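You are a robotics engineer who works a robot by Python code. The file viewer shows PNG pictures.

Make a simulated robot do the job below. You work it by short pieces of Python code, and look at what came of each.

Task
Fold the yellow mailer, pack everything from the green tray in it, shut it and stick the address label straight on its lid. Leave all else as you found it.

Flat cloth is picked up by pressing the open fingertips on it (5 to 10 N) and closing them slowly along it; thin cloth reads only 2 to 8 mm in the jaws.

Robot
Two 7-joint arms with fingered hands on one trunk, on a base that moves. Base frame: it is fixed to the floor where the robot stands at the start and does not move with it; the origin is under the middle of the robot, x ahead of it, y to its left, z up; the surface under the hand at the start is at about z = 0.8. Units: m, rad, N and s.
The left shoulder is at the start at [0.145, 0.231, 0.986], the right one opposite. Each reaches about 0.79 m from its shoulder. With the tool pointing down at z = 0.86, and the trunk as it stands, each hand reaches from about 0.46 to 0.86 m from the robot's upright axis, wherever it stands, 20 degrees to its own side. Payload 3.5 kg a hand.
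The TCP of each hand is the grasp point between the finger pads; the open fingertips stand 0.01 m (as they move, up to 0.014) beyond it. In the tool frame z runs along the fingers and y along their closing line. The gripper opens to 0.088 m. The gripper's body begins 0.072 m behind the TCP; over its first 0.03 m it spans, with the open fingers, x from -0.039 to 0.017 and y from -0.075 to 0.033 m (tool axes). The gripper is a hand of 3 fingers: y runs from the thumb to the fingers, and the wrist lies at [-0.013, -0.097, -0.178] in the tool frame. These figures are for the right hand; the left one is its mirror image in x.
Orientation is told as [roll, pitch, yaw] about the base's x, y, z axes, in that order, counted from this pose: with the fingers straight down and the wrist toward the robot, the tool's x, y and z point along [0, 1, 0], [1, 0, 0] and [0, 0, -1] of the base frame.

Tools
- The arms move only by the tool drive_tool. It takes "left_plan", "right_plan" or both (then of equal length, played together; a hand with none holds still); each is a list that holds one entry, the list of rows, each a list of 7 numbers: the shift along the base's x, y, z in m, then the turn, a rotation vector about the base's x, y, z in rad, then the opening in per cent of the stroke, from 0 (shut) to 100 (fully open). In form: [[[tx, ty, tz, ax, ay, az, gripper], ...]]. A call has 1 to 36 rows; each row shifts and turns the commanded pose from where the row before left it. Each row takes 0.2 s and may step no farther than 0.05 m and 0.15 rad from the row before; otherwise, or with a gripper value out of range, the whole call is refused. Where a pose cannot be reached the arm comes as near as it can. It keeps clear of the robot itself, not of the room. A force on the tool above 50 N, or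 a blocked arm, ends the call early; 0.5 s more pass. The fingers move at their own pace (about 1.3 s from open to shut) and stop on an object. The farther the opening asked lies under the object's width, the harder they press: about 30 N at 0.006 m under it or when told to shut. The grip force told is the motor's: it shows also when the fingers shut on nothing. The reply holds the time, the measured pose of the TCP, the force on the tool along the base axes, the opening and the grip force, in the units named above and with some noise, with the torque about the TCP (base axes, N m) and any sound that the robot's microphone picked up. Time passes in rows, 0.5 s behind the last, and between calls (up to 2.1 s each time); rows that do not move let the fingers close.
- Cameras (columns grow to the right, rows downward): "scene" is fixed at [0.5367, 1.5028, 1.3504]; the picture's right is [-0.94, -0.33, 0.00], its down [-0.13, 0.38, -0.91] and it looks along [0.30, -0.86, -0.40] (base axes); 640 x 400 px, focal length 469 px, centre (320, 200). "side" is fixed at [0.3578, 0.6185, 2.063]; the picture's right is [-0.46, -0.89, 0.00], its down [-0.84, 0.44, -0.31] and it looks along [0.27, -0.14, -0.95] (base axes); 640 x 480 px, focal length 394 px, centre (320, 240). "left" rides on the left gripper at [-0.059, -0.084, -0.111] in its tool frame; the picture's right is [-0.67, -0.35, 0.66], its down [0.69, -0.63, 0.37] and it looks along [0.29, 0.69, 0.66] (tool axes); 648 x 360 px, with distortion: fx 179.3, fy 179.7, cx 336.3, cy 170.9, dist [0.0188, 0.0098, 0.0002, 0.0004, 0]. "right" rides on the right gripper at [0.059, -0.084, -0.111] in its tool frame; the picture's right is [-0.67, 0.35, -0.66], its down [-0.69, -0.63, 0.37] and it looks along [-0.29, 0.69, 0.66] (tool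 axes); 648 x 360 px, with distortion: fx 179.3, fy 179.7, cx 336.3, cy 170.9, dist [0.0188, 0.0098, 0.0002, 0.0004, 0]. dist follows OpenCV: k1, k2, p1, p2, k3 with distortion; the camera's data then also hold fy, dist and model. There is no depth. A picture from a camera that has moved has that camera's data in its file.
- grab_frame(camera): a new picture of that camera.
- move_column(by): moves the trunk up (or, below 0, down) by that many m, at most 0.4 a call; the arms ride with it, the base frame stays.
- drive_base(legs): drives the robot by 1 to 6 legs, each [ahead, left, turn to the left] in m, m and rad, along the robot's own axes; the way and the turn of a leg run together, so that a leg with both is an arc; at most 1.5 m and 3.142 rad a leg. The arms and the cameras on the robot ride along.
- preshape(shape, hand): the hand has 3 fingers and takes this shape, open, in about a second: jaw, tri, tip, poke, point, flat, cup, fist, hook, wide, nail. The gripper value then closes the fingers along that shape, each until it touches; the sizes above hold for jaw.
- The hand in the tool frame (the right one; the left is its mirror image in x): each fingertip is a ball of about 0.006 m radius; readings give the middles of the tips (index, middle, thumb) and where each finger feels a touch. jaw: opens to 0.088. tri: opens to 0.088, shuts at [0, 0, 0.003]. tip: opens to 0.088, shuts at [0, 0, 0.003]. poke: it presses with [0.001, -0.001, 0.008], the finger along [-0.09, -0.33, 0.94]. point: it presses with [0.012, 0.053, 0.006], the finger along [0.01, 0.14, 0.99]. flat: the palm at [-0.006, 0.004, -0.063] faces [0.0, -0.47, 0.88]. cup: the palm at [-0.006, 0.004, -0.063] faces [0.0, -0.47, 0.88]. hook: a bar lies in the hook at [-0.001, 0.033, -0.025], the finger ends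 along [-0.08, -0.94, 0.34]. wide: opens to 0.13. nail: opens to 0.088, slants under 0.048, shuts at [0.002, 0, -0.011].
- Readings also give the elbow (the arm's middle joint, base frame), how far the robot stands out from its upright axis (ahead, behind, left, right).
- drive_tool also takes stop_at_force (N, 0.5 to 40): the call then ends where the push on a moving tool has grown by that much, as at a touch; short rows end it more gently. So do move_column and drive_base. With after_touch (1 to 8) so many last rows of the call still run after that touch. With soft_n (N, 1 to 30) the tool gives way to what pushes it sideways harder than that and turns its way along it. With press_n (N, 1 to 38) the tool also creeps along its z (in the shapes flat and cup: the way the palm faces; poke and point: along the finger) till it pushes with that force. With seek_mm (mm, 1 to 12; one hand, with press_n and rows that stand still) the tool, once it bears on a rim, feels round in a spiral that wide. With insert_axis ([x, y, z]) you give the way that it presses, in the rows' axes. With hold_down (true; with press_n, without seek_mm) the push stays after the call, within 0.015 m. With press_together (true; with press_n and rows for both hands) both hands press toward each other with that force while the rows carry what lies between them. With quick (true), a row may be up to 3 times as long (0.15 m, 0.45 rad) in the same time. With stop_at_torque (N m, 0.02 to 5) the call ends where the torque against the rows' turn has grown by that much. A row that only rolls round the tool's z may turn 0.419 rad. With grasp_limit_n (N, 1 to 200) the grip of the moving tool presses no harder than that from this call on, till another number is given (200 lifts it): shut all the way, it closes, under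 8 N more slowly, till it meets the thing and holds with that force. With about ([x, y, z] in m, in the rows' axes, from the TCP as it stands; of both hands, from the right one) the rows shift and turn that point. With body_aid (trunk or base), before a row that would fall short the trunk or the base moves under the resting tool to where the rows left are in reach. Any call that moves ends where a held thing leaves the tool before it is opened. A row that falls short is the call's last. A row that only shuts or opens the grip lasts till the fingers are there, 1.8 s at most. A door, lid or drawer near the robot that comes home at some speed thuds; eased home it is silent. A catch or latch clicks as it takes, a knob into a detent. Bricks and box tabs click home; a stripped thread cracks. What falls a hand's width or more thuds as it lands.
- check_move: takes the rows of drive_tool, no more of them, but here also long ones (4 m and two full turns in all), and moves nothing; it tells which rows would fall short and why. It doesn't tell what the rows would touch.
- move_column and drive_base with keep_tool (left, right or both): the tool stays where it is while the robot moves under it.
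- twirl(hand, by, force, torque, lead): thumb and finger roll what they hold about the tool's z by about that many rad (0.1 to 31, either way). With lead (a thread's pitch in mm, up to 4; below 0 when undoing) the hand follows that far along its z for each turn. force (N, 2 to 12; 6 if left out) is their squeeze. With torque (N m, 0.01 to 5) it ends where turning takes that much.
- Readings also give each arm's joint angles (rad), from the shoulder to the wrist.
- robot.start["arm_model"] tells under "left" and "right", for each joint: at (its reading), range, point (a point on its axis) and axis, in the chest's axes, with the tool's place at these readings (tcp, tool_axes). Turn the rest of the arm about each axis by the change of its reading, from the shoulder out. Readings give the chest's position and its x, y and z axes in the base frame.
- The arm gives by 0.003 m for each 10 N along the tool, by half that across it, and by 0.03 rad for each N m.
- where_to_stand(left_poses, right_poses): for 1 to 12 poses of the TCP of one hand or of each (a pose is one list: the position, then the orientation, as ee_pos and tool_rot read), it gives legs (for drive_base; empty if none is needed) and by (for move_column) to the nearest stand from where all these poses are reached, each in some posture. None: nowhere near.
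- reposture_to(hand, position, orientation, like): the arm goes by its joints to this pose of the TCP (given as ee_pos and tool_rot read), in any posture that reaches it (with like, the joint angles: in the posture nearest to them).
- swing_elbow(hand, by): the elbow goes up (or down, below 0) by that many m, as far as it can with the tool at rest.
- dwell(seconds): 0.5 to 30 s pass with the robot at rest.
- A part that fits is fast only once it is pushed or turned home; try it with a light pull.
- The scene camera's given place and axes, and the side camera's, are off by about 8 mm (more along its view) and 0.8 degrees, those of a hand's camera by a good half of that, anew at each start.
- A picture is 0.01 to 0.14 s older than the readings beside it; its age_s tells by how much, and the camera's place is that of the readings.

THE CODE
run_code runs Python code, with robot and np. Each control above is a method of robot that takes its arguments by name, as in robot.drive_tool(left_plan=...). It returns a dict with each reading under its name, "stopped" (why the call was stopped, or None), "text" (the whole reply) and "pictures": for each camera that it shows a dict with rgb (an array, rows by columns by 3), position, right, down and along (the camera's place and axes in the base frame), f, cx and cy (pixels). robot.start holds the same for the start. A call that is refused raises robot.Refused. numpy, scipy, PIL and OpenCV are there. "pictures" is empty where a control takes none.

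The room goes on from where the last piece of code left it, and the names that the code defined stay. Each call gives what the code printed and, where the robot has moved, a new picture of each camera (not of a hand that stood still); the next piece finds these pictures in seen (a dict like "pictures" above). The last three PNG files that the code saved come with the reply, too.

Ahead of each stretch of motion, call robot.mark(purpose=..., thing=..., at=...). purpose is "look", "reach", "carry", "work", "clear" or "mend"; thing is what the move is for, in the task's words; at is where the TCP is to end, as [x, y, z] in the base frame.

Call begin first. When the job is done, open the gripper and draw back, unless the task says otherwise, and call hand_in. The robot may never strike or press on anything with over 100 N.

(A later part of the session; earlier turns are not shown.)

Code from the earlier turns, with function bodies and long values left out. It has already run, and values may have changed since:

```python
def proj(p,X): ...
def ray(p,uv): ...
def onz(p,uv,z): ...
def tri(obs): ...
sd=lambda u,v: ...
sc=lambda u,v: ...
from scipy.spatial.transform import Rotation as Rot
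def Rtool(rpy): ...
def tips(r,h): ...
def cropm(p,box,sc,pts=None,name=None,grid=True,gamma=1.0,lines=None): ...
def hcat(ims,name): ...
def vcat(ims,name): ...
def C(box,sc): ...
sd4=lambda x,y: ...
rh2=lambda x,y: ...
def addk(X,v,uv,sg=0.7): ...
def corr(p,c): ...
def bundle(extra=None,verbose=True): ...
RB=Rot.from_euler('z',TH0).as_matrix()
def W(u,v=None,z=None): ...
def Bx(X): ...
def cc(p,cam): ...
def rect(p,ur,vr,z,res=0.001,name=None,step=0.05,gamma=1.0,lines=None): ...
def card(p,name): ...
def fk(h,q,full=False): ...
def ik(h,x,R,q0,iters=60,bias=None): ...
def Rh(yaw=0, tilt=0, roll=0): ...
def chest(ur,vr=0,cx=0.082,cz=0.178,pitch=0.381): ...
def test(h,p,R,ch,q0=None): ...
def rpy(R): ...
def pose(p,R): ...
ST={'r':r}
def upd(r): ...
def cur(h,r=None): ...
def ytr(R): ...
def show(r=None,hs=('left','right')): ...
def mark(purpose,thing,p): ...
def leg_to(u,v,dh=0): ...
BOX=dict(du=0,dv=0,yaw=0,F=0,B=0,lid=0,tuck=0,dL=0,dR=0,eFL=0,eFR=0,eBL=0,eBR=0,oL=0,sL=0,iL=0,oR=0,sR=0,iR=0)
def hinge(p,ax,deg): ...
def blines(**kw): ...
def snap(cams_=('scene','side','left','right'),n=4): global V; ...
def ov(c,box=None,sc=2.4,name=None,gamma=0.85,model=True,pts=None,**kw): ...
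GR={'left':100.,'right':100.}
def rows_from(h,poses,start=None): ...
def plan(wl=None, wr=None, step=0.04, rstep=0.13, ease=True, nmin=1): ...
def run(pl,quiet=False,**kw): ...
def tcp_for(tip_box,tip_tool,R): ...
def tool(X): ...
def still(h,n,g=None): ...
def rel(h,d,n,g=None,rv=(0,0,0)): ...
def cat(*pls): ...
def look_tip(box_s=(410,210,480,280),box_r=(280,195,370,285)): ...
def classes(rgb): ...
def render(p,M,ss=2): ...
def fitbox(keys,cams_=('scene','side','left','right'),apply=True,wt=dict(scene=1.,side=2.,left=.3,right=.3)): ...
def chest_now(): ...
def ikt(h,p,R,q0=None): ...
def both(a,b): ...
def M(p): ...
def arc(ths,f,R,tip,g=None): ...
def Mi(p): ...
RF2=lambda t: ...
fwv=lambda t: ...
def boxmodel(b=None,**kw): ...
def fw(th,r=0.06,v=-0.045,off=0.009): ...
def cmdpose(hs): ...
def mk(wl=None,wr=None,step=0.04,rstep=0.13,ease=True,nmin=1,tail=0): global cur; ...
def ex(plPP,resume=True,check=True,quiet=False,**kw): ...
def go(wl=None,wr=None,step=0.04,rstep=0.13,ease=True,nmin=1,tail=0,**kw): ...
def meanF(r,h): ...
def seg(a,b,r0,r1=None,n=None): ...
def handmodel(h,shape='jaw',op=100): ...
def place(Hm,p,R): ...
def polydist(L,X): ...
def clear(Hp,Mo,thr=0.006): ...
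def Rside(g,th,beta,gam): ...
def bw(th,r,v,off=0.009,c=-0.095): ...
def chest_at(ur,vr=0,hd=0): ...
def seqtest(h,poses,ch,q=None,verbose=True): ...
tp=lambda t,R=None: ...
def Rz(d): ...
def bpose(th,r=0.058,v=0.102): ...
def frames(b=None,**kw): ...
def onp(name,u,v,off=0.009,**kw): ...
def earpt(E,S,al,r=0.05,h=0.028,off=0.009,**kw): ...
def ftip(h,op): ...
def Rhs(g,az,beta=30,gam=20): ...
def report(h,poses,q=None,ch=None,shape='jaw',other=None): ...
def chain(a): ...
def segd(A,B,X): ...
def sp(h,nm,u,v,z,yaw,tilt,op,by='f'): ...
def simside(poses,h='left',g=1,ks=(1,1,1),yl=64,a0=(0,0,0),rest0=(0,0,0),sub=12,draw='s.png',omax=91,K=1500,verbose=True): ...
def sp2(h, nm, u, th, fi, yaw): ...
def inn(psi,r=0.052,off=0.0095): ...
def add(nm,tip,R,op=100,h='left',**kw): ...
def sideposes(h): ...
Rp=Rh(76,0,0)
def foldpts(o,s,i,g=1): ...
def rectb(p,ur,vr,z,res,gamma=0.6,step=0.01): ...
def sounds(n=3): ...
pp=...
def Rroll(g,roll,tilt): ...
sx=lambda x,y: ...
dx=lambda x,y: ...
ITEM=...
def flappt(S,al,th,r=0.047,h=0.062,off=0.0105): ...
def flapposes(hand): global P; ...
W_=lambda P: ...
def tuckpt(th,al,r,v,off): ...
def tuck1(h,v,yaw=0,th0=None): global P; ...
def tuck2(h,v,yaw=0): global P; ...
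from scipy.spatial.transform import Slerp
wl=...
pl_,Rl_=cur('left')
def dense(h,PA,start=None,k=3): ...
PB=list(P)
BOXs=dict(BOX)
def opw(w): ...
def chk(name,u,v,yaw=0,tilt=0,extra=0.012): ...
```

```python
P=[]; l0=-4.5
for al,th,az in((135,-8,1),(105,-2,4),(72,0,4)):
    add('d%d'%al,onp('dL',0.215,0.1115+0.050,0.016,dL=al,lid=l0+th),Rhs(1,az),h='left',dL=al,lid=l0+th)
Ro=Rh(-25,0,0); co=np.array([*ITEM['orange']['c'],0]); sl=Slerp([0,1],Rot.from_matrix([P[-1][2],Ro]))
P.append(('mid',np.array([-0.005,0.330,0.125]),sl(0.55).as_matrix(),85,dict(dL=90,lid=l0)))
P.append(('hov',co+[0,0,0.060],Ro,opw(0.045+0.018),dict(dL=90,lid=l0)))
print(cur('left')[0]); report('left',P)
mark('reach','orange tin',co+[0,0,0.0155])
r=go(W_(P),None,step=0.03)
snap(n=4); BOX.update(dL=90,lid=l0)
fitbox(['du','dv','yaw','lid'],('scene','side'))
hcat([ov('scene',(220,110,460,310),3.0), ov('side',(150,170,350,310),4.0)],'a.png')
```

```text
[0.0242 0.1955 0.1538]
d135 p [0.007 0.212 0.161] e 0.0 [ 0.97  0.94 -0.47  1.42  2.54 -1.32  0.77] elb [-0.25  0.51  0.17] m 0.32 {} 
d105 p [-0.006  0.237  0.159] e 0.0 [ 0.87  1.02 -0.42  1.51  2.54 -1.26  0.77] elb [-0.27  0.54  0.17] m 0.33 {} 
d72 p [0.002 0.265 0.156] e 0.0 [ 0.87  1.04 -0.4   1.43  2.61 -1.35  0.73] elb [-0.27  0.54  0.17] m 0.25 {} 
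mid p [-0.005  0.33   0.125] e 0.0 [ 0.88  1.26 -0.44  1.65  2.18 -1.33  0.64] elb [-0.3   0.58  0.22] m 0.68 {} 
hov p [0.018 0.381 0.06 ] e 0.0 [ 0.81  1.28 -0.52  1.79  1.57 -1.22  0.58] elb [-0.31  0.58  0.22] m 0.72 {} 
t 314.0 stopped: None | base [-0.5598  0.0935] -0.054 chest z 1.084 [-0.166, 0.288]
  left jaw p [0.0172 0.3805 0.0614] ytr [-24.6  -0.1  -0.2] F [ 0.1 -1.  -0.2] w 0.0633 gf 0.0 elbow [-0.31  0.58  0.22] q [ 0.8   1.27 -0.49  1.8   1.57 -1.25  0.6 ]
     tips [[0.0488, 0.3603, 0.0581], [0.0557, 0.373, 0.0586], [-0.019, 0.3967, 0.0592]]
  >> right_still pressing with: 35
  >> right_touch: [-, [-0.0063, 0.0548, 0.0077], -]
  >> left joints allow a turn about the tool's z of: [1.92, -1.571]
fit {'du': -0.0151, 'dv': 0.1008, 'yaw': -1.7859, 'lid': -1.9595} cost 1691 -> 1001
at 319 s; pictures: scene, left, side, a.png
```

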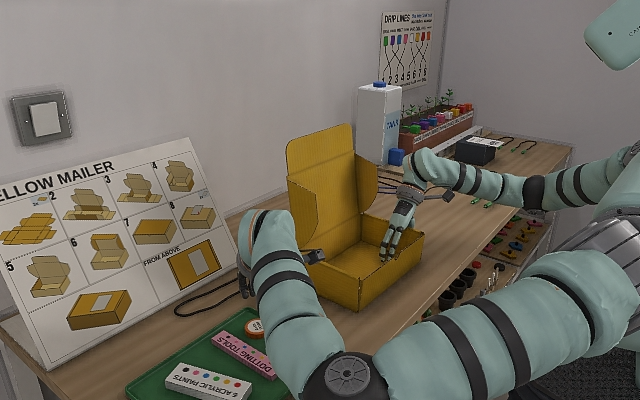

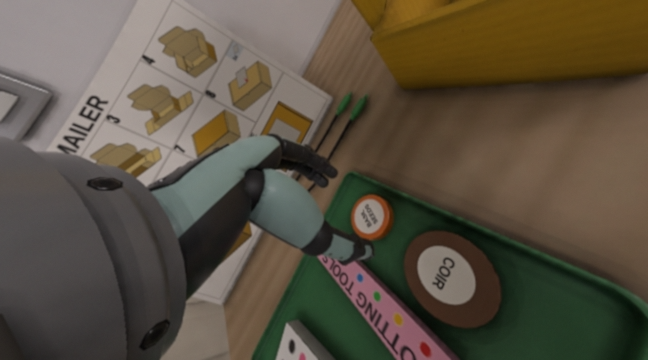

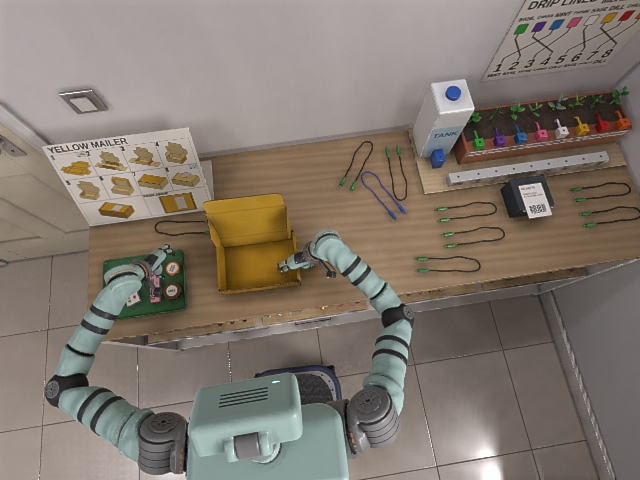

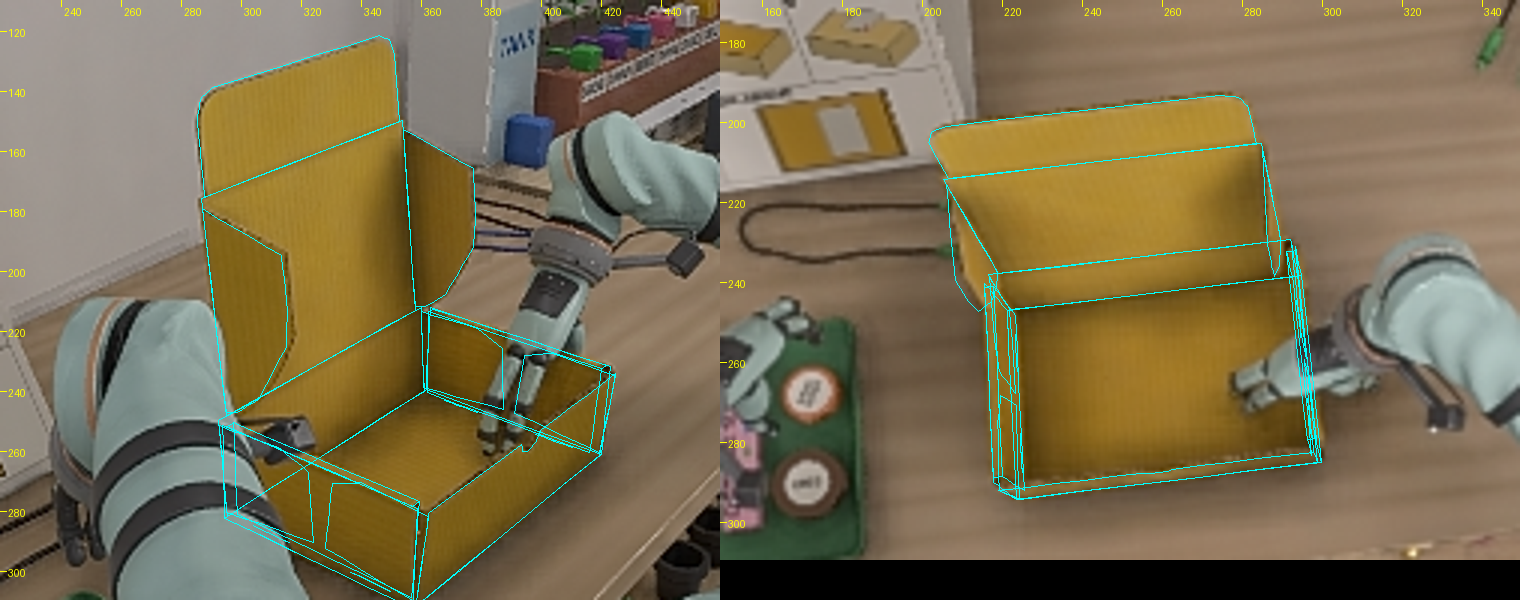

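```python
BOX['dL']=94
def itemlines(IT=None):
    out=[]
    for n,d in (IT or ITEM).items():
        c=np.array([*d['c'],d['top']])
        if 'L' in d:
            R=Rz(d['yaw']); out.append(np.array([c+R@np.array([a*d['L']/2,b*d['w']/2,0]) for a,b in((1,1),(1,-1),(-1,-1),(-1,1),(1,1))]))
        else: out.append(np.array([c+d['w']/2*np.array([np.cos(t),np.sin(t),0]) for t in np.linspace(0,2*np.pi,25)]))
    return out
def ovi(c,box,sc,IT=None,gamma=0.75,withbox=False):
    p=cc(V[c],c); return cropm(p,box,sc,None,None,gamma=gamma,lines=itemlines(IT)+(blines() if withbox else []))
hcat([ovi('left',(240,140,560,360),3.2),ovi('scene',(150,300,340,400),4)],'a.png')
```

```text
at 319 s; pictures: a.png
```

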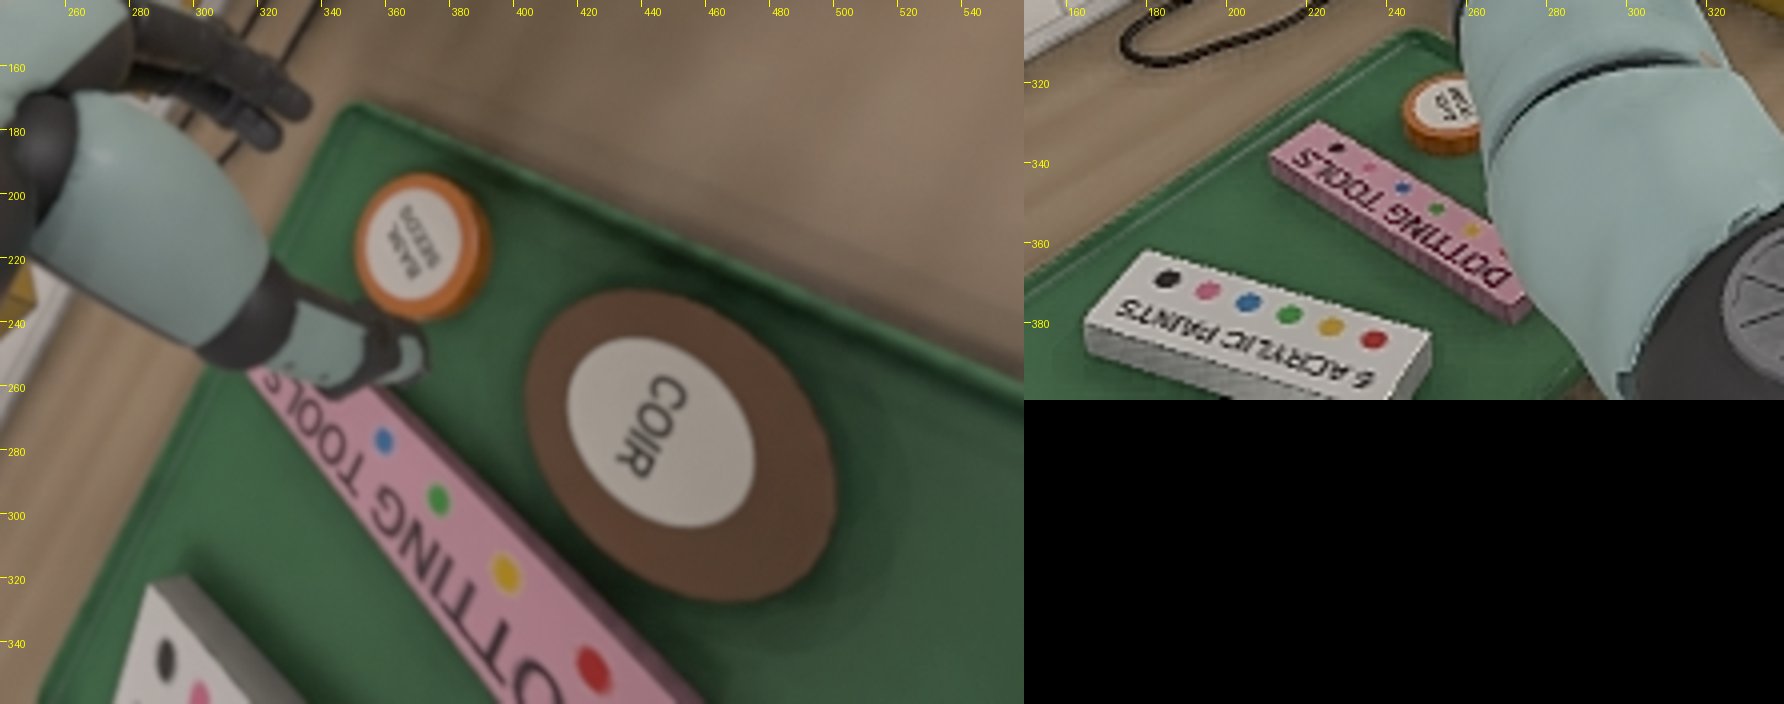

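```python
def ovi(c,box,sc,IT=None,gamma=0.75,withbox=False):
    p=cc(V[c],c); return cropm(p,box,sc,None,None,gamma=gamma,lines=[W(L) for L in itemlines(IT)]+(blines() if withbox else []))
hcat([ovi('left',(240,140,560,360),3.2),ovi('scene',(150,300,340,400),4)],'a.png')
```

```text
at 319 s; pictures: a.png
```

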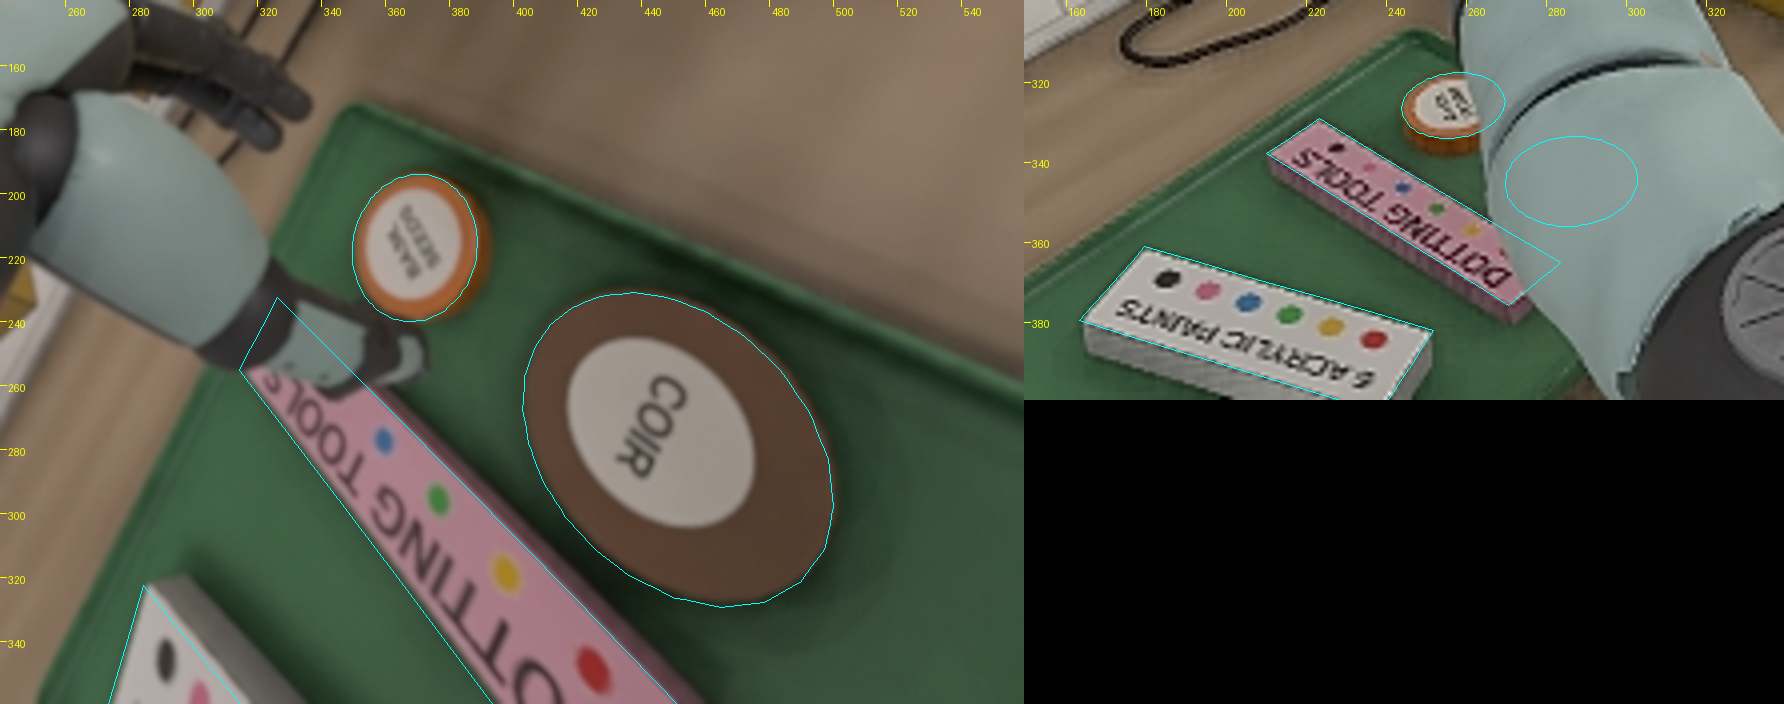

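```python
ZG=0.0158
def gpos(name,R,z=ZG): return np.array([*ITEM[name]['c'],z])-R@np.array([0.001,0,0])
def grip(name,lim=8):
    r=run(still('left',1,0),grasp_limit_n=lim); w=r['left_gripper_width']
    assert abs(w-ITEM[name]['w'])<0.008, 'width %g'%w
    return r
mark('reach','orange tin',gpos('orange',Ro))
r=go([(gpos('orange',Ro),Ro,None)],None,step=0.018,tail=0)
r=grip('orange')
# plan the carry and the right hand's way out
pl_=cur('left')[0]; Rp=Rz(BOX['yaw'])@Rh(-15,0,0); PLACE=dict(orange=(-0.033,0.070),brown=(0.020,-0.065),pink=(-0.034,-0.027),white=(0.022,0.032))
pp=M((*PLACE['orange'],pl_[2]-0.002))
wl=[(pl_+[0,-0.003,0.030],Ro,0),(np.array([-0.025,0.300,0.103]),Rh(-22,0,0),0),(pp+[0,0.03,0.090],Rp,0),(pp+[0,0,0.050],Rp,0),(pp,Rp,0)]
Rs=Rhs(-1,0); pr,Rr=cur('right'); sl=Slerp([0,1],Rot.from_matrix([Rz(BOX['yaw'])@Rh(90,0,0),Rs]))
P=[('un',M((-0.024,-0.121,0.030)),sl(0).as_matrix(),85,{}),('up',M((-0.024,-0.125,0.098)),sl(0.05).as_matrix(),70,{}),('out',M((-0.015,-0.200,0.105)),sl(0.5).as_matrix(),90,{})]
add('beh',onp('B',0.0795+0.048,-0.150,0.022),Rs,100,h='right'); add('stop',onp('B',0.0795+0.040,-0.088,0.0125),Rs,100,h='right')
PR=list(P); report('right',dense('right',PR,k=2))
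report('left',dense('left',[('l%d'%i,p,R,opw(0.045),{}) for i,(p,R,g) in enumerate(wl)],k=2))
```

```text
t 321.1 stopped: None | base [-0.5598  0.0935] -0.054 chest z 1.084 [-0.166, 0.288]
  left jaw p [0.0168 0.3799 0.0159] ytr [-24.8   0.2   0.1] F [ 0.1 -0.1  0.1] w 0.0633 gf 0.1 elbow [-0.31  0.58  0.19] q [ 0.73  1.21 -0.52  1.78  1.45 -1.16  0.56]
     tips [[0.0483, 0.3596, 0.0128], [0.0553, 0.3723, 0.0133], [-0.0194, 0.3963, 0.0135]]
  >> right_still pressing with: 35
  >> right_touch: [-, [-0.0057, 0.0537, 0.0084], -]
  >> left joints allow a turn about the tool's z of: [2.269, -1.571]
t 323.2 stopped: None | base [-0.5598  0.0935] -0.054 chest z 1.084 [-0.166, 0.288]
  left jaw p [0.0166 0.3801 0.0163] ytr [-24.8   0.2   0.1] F [-0.2 -1.   0.6] w 0.0342 gf 8.1 elbow [-0.31  0.58  0.19] q [ 0.73  1.21 -0.52  1.78  1.45 -1.16  0.56]
     tips [[0.0337, 0.3655, 0.0127], [0.0416, 0.378, 0.0132], [-0.0083, 0.3916, 0.0134]]
  >> left_mean force: [0.19, 0.03, 0.0]
  >> left_touch: [[-0.0044, 0.0176, 0.0037], [0.0093, 0.0182, 0.0045], [0.0, -0.0232, 0.0029]]
  >> right_mean force: [9.7, 5.45, 35.52]
  >> right_still pressing with: 35
  >> right_touch: [-, [-0.0056, 0.0537, 0.0089], -]
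  >> left joints allow a turn about the tool's z of: [2.269, -1.571]
Traceback (most recent call last):
  File "code138", line 9, in <module>
    r=grip('orange')
  File "code138", line 5, in grip
    assert abs(w-ITEM[name]['w'])<0.008, 'width %g'%w
           ^^^^^^^^^^^^^^^^^^^^^^^^^^^^
AssertionError: width 0.0342
at 323 s; pictures: scene, left, side
```

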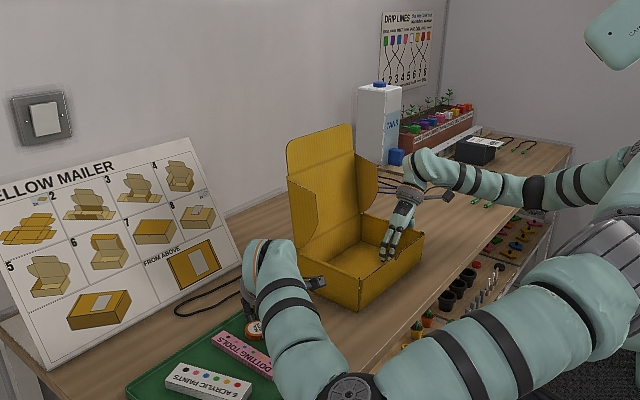

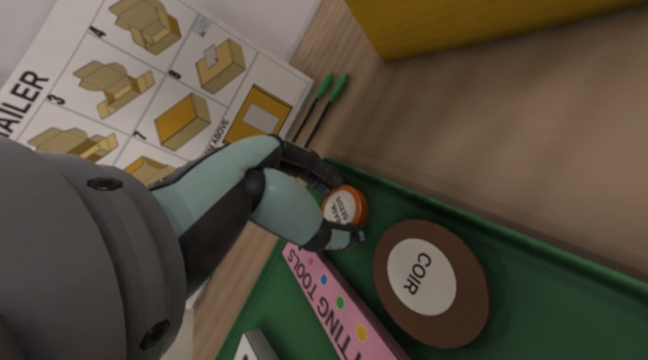

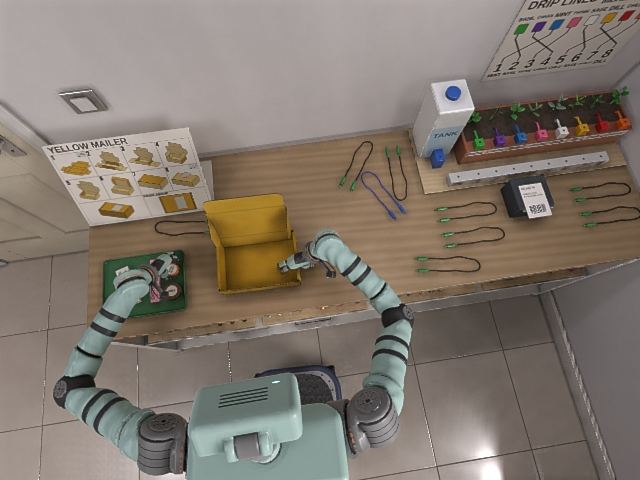

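```python
def grip(name,lim=8):
    r=run(still('left',1,0),grasp_limit_n=lim); w=r['left_gripper_width']
    assert -0.014<w-ITEM[name]['w']<0.004, 'width %g'%w
    return r
pl_=cur('left')[0]; Rp=Rz(BOX['yaw'])@Rh(-15,0,0); PLACE=dict(orange=(-0.033,0.070),brown=(0.020,-0.065),pink=(-0.034,-0.027),white=(0.022,0.032))
pp=M((*PLACE['orange'],pl_[2]-0.002))
wl=[(pl_+[0,-0.003,0.030],Ro,0),(np.array([-0.030,0.290,0.105]),Rh(-22,0,0),0),(pp+[0,0.035,0.090],Rp,0),(pp+[0,0,0.055],Rp,0),(pp,Rp,0)]
Rs=Rhs(-1,0); pr,Rr=cur('right'); sl=Slerp([0,1],Rot.from_matrix([Rz(BOX['yaw'])@Rh(90,0,0),Rs]))
P=[('un',M((-0.024,-0.121,0.030)),sl(0).as_matrix(),85,{}),('up',M((-0.024,-0.125,0.098)),sl(0.05).as_matrix(),70,{}),('out',M((-0.015,-0.200,0.105)),sl(0.5).as_matrix(),90,{})]
add('beh',onp('B',0.0795+0.048,-0.150,0.022),Rs,100,h='right'); add('stop',onp('B',0.0795+0.040,-0.088,0.0125),Rs,100,h='right')
PR=list(P); print(Mi(pr))
def pathcheck(plPP,h,op=None,item=None,thr=0.006,**kw):
    pl,PP=plPP; Mo=boxmodel(**kw)
    for i,(p,R,g) in enumerate(PP[h]):
        H=handmodel(h,'jaw',g if op is None else op)
        if item is not None: H['item']=item
        c={k:v for k,v in clear(place(H,p,R),Mo,thr).items() if '-e' not in k and not('table' in k and v>3)}
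        print(i,np.round(Mi(p),3),c if c else '')
def itemmodel(name,zb=0.0108):
    d=ITEM[name]; hgt=d['top']-0.005; r_=0.004; pts=[]
    for z in (zb-r_,zb-hgt+r_):
        if 'L' in d: pts+=[(x,y,z,r_) for x in np.linspace(-d['L']/2+r_,d['L']/2-r_,15) for y in(-d['w']/2+r_,d['w']/2-r_)]
        else: pts+=[((d['w']/2-r_)*np.cos(t),(d['w']/2-r_)*np.sin(t),z,r_) for t in np.linspace(0,2*np.pi,16)]
    return np.array(pts)
MK=mk(wl,W_(PR),step=0.035)
pathcheck(MK,'left',op=opw(0.045),item=itemmodel('orange'),thr=0.008); print(); pathcheck(MK,'right',thr=0.008)
```

```text
[-0.023  -0.1188  0.0107]
0 [0.024 0.279 0.031] 
1 [0.022 0.274 0.054] 
2 [0.01  0.252 0.076] 
3 [-0.007  0.221  0.095] 
4 [-0.02   0.193  0.105] 
5 [-0.024  0.175  0.105] 
6 [-0.027  0.159  0.105] 
7 [-0.03   0.144  0.105] 
8 [-0.032  0.13   0.105] 
9 [-0.033  0.119  0.105] 
10 [-0.034  0.109  0.104] 
11 [-0.034  0.102  0.104] 
12 [-0.034  0.094  0.103] 
13 [-0.034  0.088  0.1  ] 
14 [-0.033  0.081  0.096] 
15 [-0.033  0.076  0.09 ] 
16 [-0.033  0.073  0.083] 
17 [-0.033  0.07   0.075] 
18 [-0.033  0.07   0.063] 
19 [-0.033  0.07   0.033] 
20 [-0.033  0.07   0.014] {'index-base': 2, 'middle-base': 1, 'thumb-base': 3, 'item-base': -1, 'item-table': 3}

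0 [-0.024 -0.123  0.011] {'index-base': -1, 'index-sR': 4, 'index-iR': 4, 'index-table': 3, 'middle-base': -2, 'middle-sR': 7, 'middle-iR': 7, 'middle-table': 2, 'thumb-table': 3, 'palm-oR': 2, 'palm-sR': -2, 'palm-iR': -2}
1 [-0.024 -0.121  0.039] 
2 [-0.024 -0.122  0.064] 
3 [-0.024 -0.123  0.085] 
4 [-0.024 -0.125  0.097] 
5 [-0.024 -0.129  0.1  ] 
6 [-0.023 -0.141  0.101] 
7 [-0.022 -0.158  0.103] 
8 [-0.02  -0.175  0.104] 
9 [-0.018 -0.189  0.105] 
10 [-0.016 -0.199  0.105] 
11 [-0.013 -0.2    0.105] 
12 [-0.004 -0.199  0.101] 
13 [ 0.009 -0.197  0.095] 
14 [ 0.025 -0.194  0.087] 
15 [ 0.041 -0.19   0.078] 
16 [ 0.055 -0.185  0.07 ] 
17 [ 0.063 -0.179  0.063] 
18 [ 0.064 -0.169  0.058] 
19 [ 0.058 -0.135  0.055] 
20 [ 0.054 -0.113  0.053] {'index-B': 5, 'middle-B': 5, 'thumb-oR': 5}
at 326 s; pictures: scene, side
```

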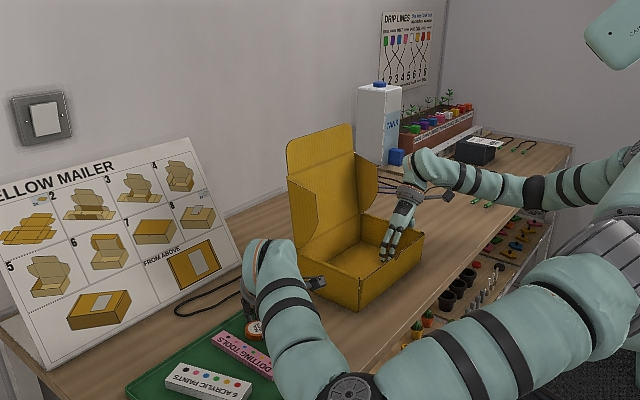

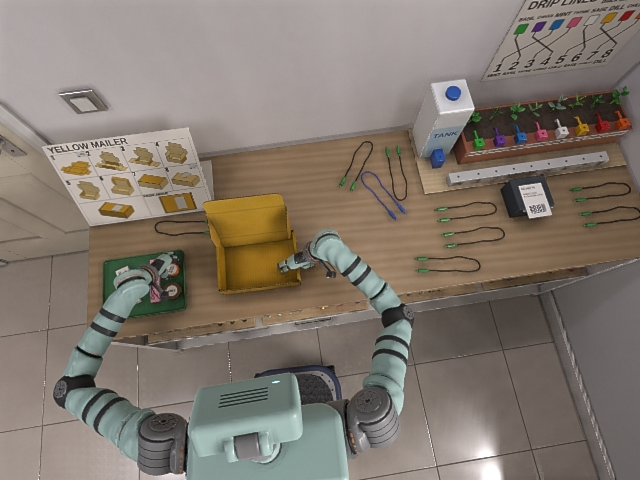

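```python
def slow(MK,h,d,n):
    pl,PP=MK; d=np.array(d,float); w=np.array([3,2,1.2,0.8][-n:] if n<=4 else np.ones(n)); w=w/w.sum()
    for k in pl:
        for a in w:
            dd=d*a if k==h else np.zeros(3); p,R,g=PP[k][-1]
            PP[k]=PP[k]+[(p+dd,R,g)]; pl[k]=pl[k]+[[*map(float,RB@dd),0,0,0,pl[k][-1][6]]]
    return pl,PP
wl[-1]=(pp+[0,0,0.012],Rp,0)
P=PR[:3]; add('beh',onp('B',0.0795+0.048,-0.150,0.022),Rs,100,h='right'); add('stop',onp('B',0.0795+0.040,-0.089,0.0135),Rs,100,h='right'); PR=list(P)
mark('carry','orange tin',pp)
r=ex(slow(mk(wl,W_(PR),step=0.035),'left',(0,0,-0.012),3))
snap(n=2)
IT={k:dict(v) for k,v in ITEM.items()}; IT['orange'].update(c=tuple(pp[:2]),top=0.014)
hcat([ovi('left',(200,60,560,360),2.4,IT,withbox=True), ovi('side',(150,170,350,310),4.0,IT,withbox=True)],'a.png')
```

```text
t 331.6 stopped: None | base [-0.5598  0.0935] -0.054 chest z 1.0858 [-0.166, 0.288]
  left jaw p [-0.0441  0.1684  0.0159] ytr [-16.9  -0.3   0.1] F [-0.6  1.4  2.7] w 0.0348 gf 7.4 elbow [-0.23  0.48  0.16] q [ 1.07  0.86 -0.93  2.06  1.14 -1.66  1.56]
     tips [[-0.0249, 0.1579, 0.0128], [-0.0191, 0.1698, 0.0126], [-0.0695, 0.1757, 0.0136]]
  right jaw p [ 0.0374 -0.0152  0.0556] ytr [ -1.7 -34.1  71.1] F [-0.3  0.4  0.7] w 0.0837 gf 0.0 elbow [-0.24 -0.24  0.13] q [ 1.07  0.48 -0.35  0.86  2.37 -1.6   0.56]
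     tips [[0.0773, 0.0122, 0.0506], [0.0772, 0.0111, 0.0372], [-0.0054, -0.0395, 0.0641]]
  >> left_touch: [[-0.0034, 0.0171, 0.0043], [0.0081, 0.0185, 0.0042], [0.0008, -0.0225, 0.0036]]
  >> left joints allow a turn about the tool's z of: [5.236, -0.873]
  >> right joints allow a turn about the tool's z of: [1.396, -0.349]
at 332 s; pictures: scene, right, left, side, a.png
```

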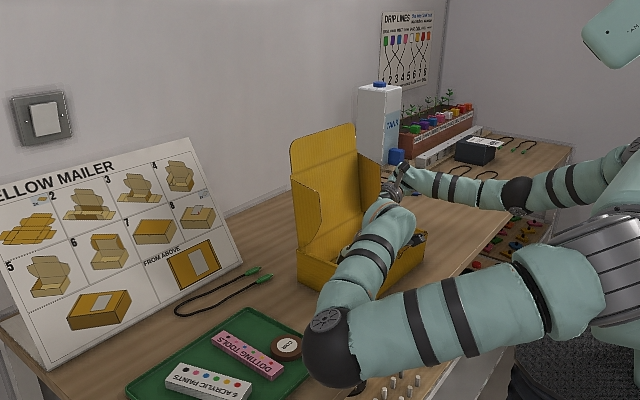

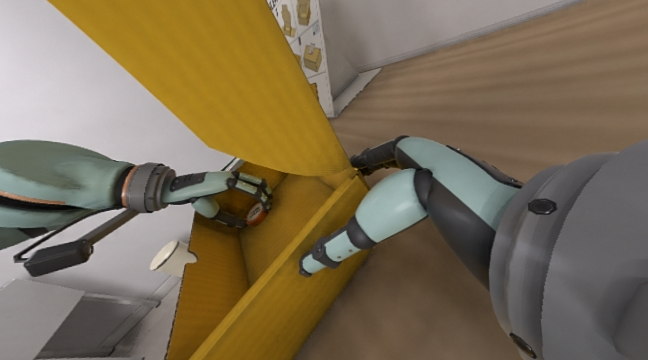

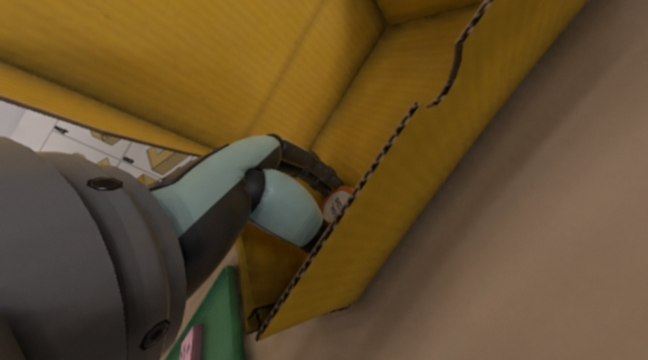

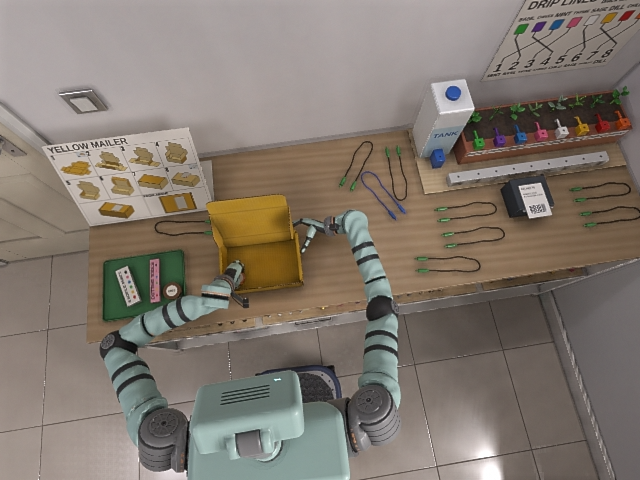

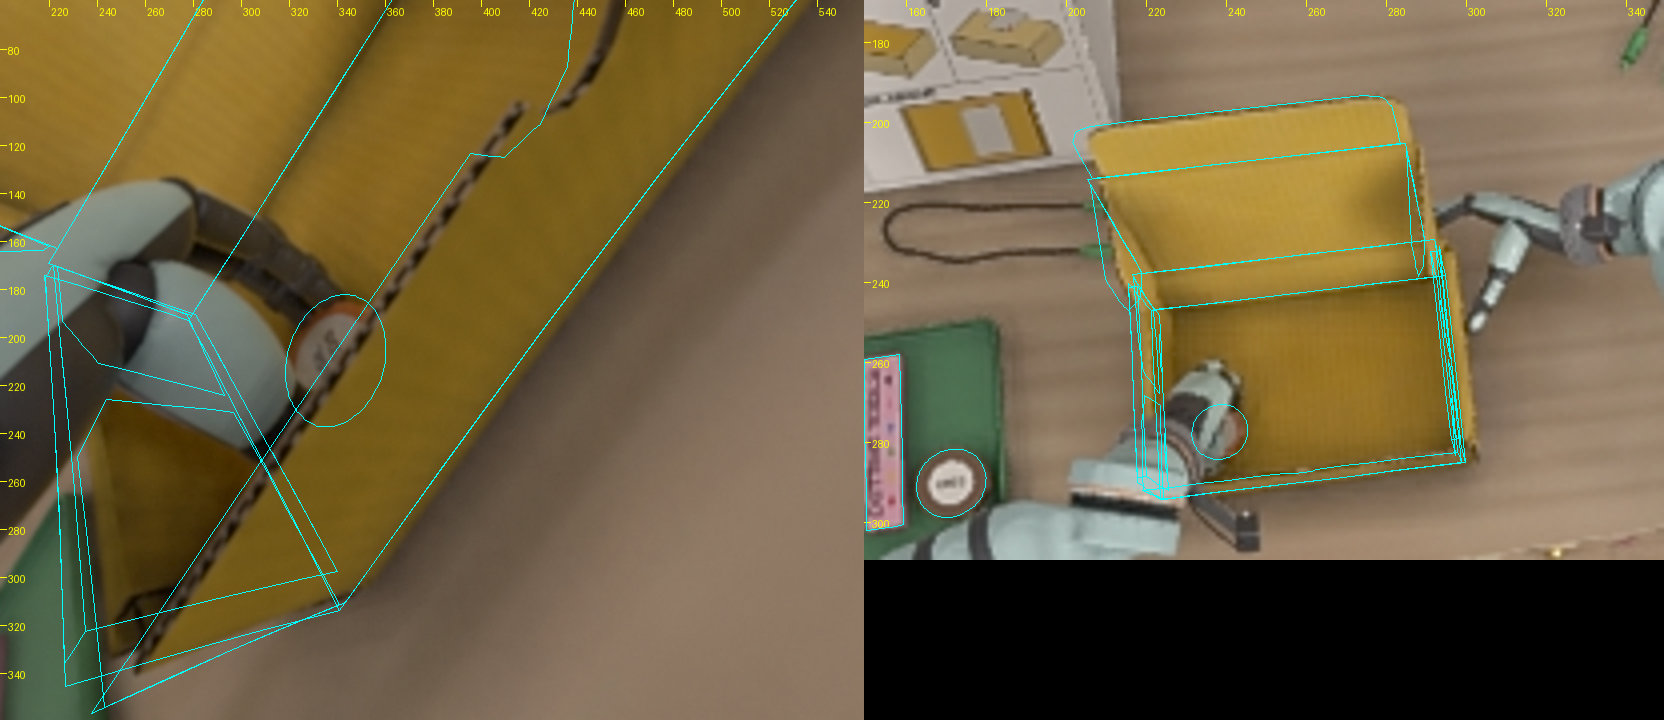

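```python
snap(n=3)
fitbox(['du','dv','yaw','lid'],('scene','side','left','right'))
print('tin in box',Mi(cur('left')[0]),'right tips',[Mi(Bx(t)).round(4) for t in tips(ST['r'],'right')])
hcat([ovi('left',(200,0,560,360),2.0,IT,withbox=True), ovi('side',(190,170,330,310),4.5,IT,withbox=True), ovi('scene',(270,110,440,320),3.2,IT,withbox=True)],'a.png')
ov('right',None,2.2,'b.png')
```

```text
fit {'du': -0.017, 'dv': 0.0885, 'yaw': -0.5291, 'lid': -2.7815} cost 7550 -> 3652
tin in box [-0.0278  0.0796  0.0159] right tips [array([ 0.095 , -0.0755,  0.0506]), array([ 0.0949, -0.0765,  0.0372]), array([ 0.0127, -0.1279,  0.0641])]
at 332 s; pictures: a.png, b.png
```

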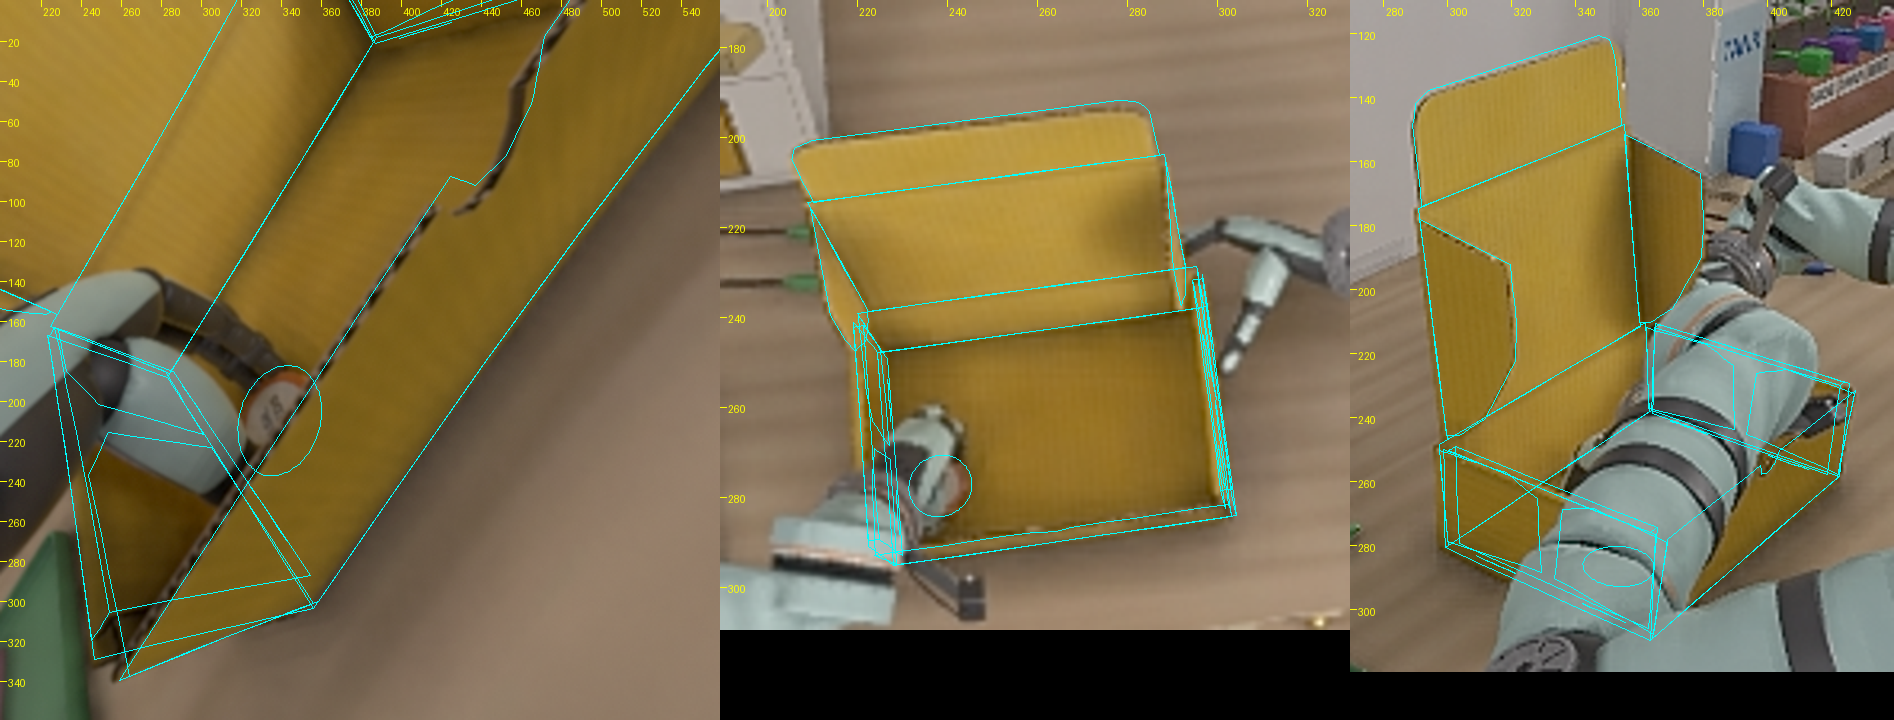

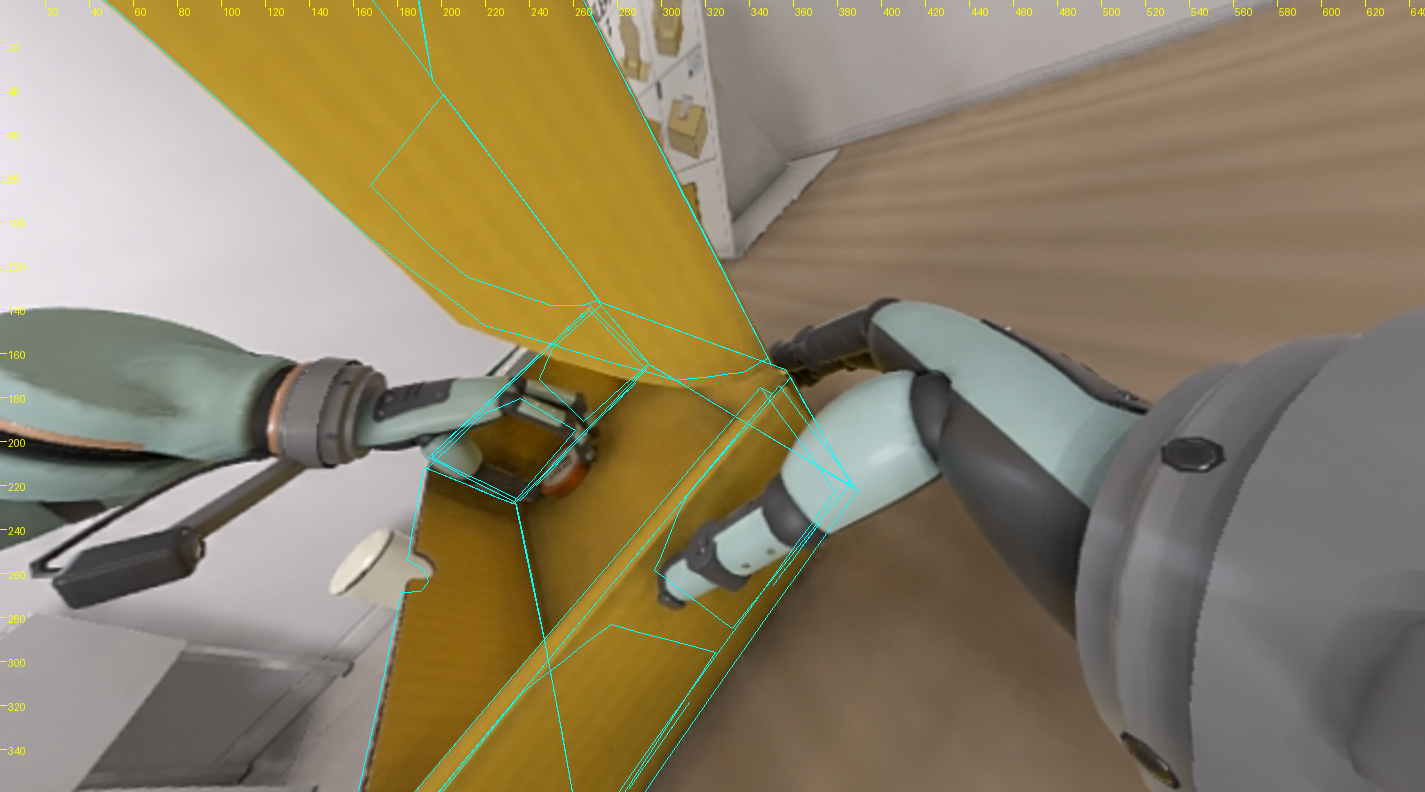

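```python
BOX.update(dv=0.091,yaw=-0.7,lid=-2.2,du=-0.0175)
PLACED={'orange':cur('left')[0].copy()}
def release(name,extra=0.012):
    mark('clear',name+' item',cur('left')[0]+[0,0,0.085])
    return run(still('left',1,opw(ITEM[name]['w']+extra)),quiet=True)
r=release('orange',0.010)
pl_,Rl_=cur('left'); Rb=Rh(-8,0,0); pb=gpos('brown',Rb); ob=opw(0.055+0.015)
wl=[(pl_+[0,0,0.045],Rl_,None),(pl_+[-0.002,0.022,0.086],Rl_,None),(np.array([-0.052,0.300,0.098]),Rb,ob),(pb+[0,-0.004,0.040],Rb,ob),(pb+[0,0,0.012],Rb,ob)]
MK=slow(mk(wl,None,step=0.035),'left',(0,0,-0.012),3); pathcheck(MK,'left',thr=0.007)
mark('reach','brown coir disc',pb)
r=ex(MK)
r=grip('brown')
```

```text
0 [-0.029  0.079  0.032] 
1 [-0.029  0.079  0.063] 
2 [-0.03   0.094  0.096] 
3 [-0.032  0.116  0.1  ] 
4 [-0.034  0.148  0.1  ] 
5 [-0.036  0.183  0.099] 
6 [-0.037  0.216  0.097] 
7 [-0.039  0.25   0.087] 
8 [-0.041  0.279  0.07 ] 
9 [-0.041  0.291  0.047] 
10 [-0.041  0.293  0.028] 
11 [-0.041  0.293  0.022] 
12 [-0.041  0.293  0.018] 
13 [-0.041  0.293  0.016] 
t 336.6 stopped: None | base [-0.5598  0.0935] -0.054 chest z 1.0851 [-0.166, 0.288]
  left jaw p [-0.0563  0.3848  0.0151] ytr [-8.1 -0.3 -0.1] F [-0.1 -0.   0.2] w 0.0717 gf 0.0 elbow [-0.36  0.6   0.24] q [ 0.59  1.44 -0.57  2.14  1.18 -1.16  1.22]
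     tips [[-0.0151, 0.3739, 0.0099], [-0.0143, 0.3874, 0.012], [-0.0978, 0.3912, 0.0128]]
  >> left joints allow a turn about the tool's z of: [4.887, -1.047]
t 338.1 stopped: None | base [-0.5598  0.0935] -0.054 chest z 1.0851 [-0.166, 0.288]
  left jaw p [-0.0562  0.3848  0.0153] ytr [-8.1 -0.3 -0.1] F [0. 0. 1.] w 0.0495 gf 8.1 elbow [-0.36  0.6   0.24] q [ 0.59  1.44 -0.57  2.14  1.18 -1.16  1.22]
     tips [[-0.0272, 0.3761, 0.0125], [-0.0251, 0.3892, 0.0125], [-0.0881, 0.3896, 0.0123]]
  >> left_mean force: [-0.32, 0.12, 0.0]
  >> left_touch: [[-0.004, 0.0266, 0.004], [0.0075, 0.0269, 0.0039], [-0.0001, -0.0266, 0.0035]]
  >> right_mean force: [-0.32, -0.33, 0.15]
  >> left joints allow a turn about the tool's z of: [4.887, -1.047]
at 338 s; pictures: scene, left, side
```

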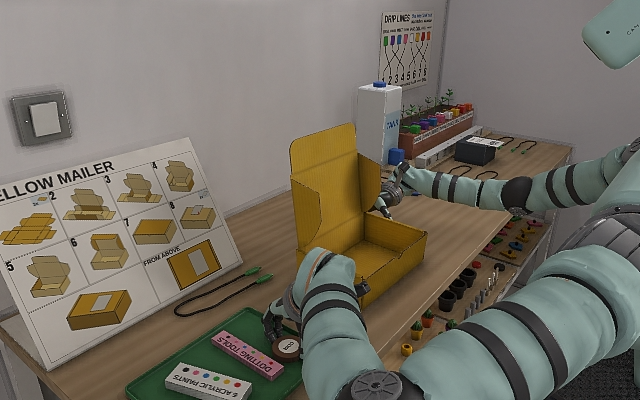

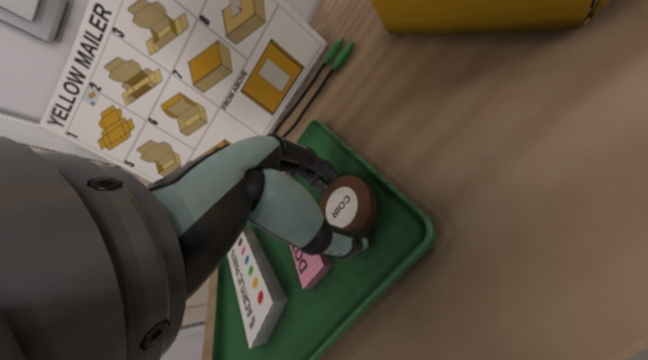

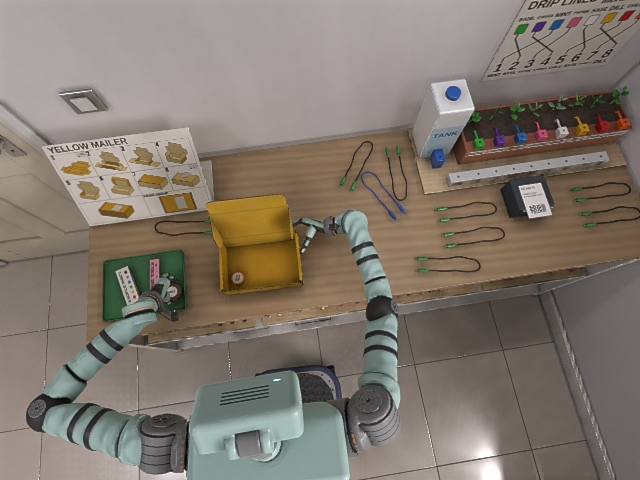

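```python
snap(('scene','side'),3); fitbox(['du','dv','yaw','lid'],('scene','side'),apply=False)
pl_,Rl_=cur('left'); Rp=Rz(BOX['yaw'])@Rh(-8,0,0)
pp=M((*PLACE['brown'],pl_[2]-0.001))
wl=[(pl_+[0,-0.004,0.035],Rl_,0),(M((-0.036,0.185,0.106)),Rp,0),(M((-0.022,0.030,0.106)),Rp,0),(M((0.016,-0.060,0.066)),Rp,0),(pp+[0,0,0.012],Rp,0)]
MK=slow(mk(wl,None,step=0.038),'left',(0,0,-0.012),3); pathcheck(MK,'left',op=opw(0.055),item=itemmodel('brown'),thr=0.008)
def handgap(MK,h,op,other):
    o=np.vstack(list(place(handmodel(other,'jaw',GR[other]),*cur(other)).values())); out=[]
    for p,R,g in MK[1][h]:
        A=np.vstack(list(place(handmodel(h,'jaw',op),p,R).values())); out.append(int(1000*(np.linalg.norm(A[:,None,:3]-o[None,:,:3],axis=2)-A[:,None,3]-o[None,:,3]).min()))
    return out
print(handgap(MK,'left',65,'right'))
```

```text
fit {'du': -0.0175, 'dv': 0.0932, 'yaw': -1.7022, 'lid': -1.9625} cost 1497 -> 1273
0 [-0.042  0.291  0.037] 
1 [-0.042  0.283  0.063] 
2 [-0.04   0.254  0.085] 
3 [-0.038  0.216  0.101] 
4 [-0.036  0.18   0.106] 
5 [-0.033  0.146  0.106] 
6 [-0.031  0.111  0.106] 
7 [-0.028  0.075  0.106] 
8 [-0.024  0.041  0.106] 
9 [-0.016  0.007  0.104] 
10 [-0.001 -0.029  0.092] 
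11 [ 0.013 -0.055  0.074] 
12 [ 0.019 -0.064  0.048] 
13 [ 0.02  -0.065  0.026] 
14 [ 0.02  -0.065  0.02 ] {'index-base': 8, 'middle-base': 7, 'item-base': 5}
15 [ 0.02  -0.065  0.017] {'index-base': 4, 'middle-base': 3, 'thumb-base': 5, 'item-base': 1}
16 [ 0.02  -0.065  0.014] {'index-base': 2, 'middle-base': 1, 'thumb-base': 3, 'item-base': -1, 'item-table': 3}
[352, 346, 323, 290, 257, 226, 194, 163, 136, 107, 71, 43, 26, 20, 18, 18, 18]
at 338 s; pictures: scene, side
```

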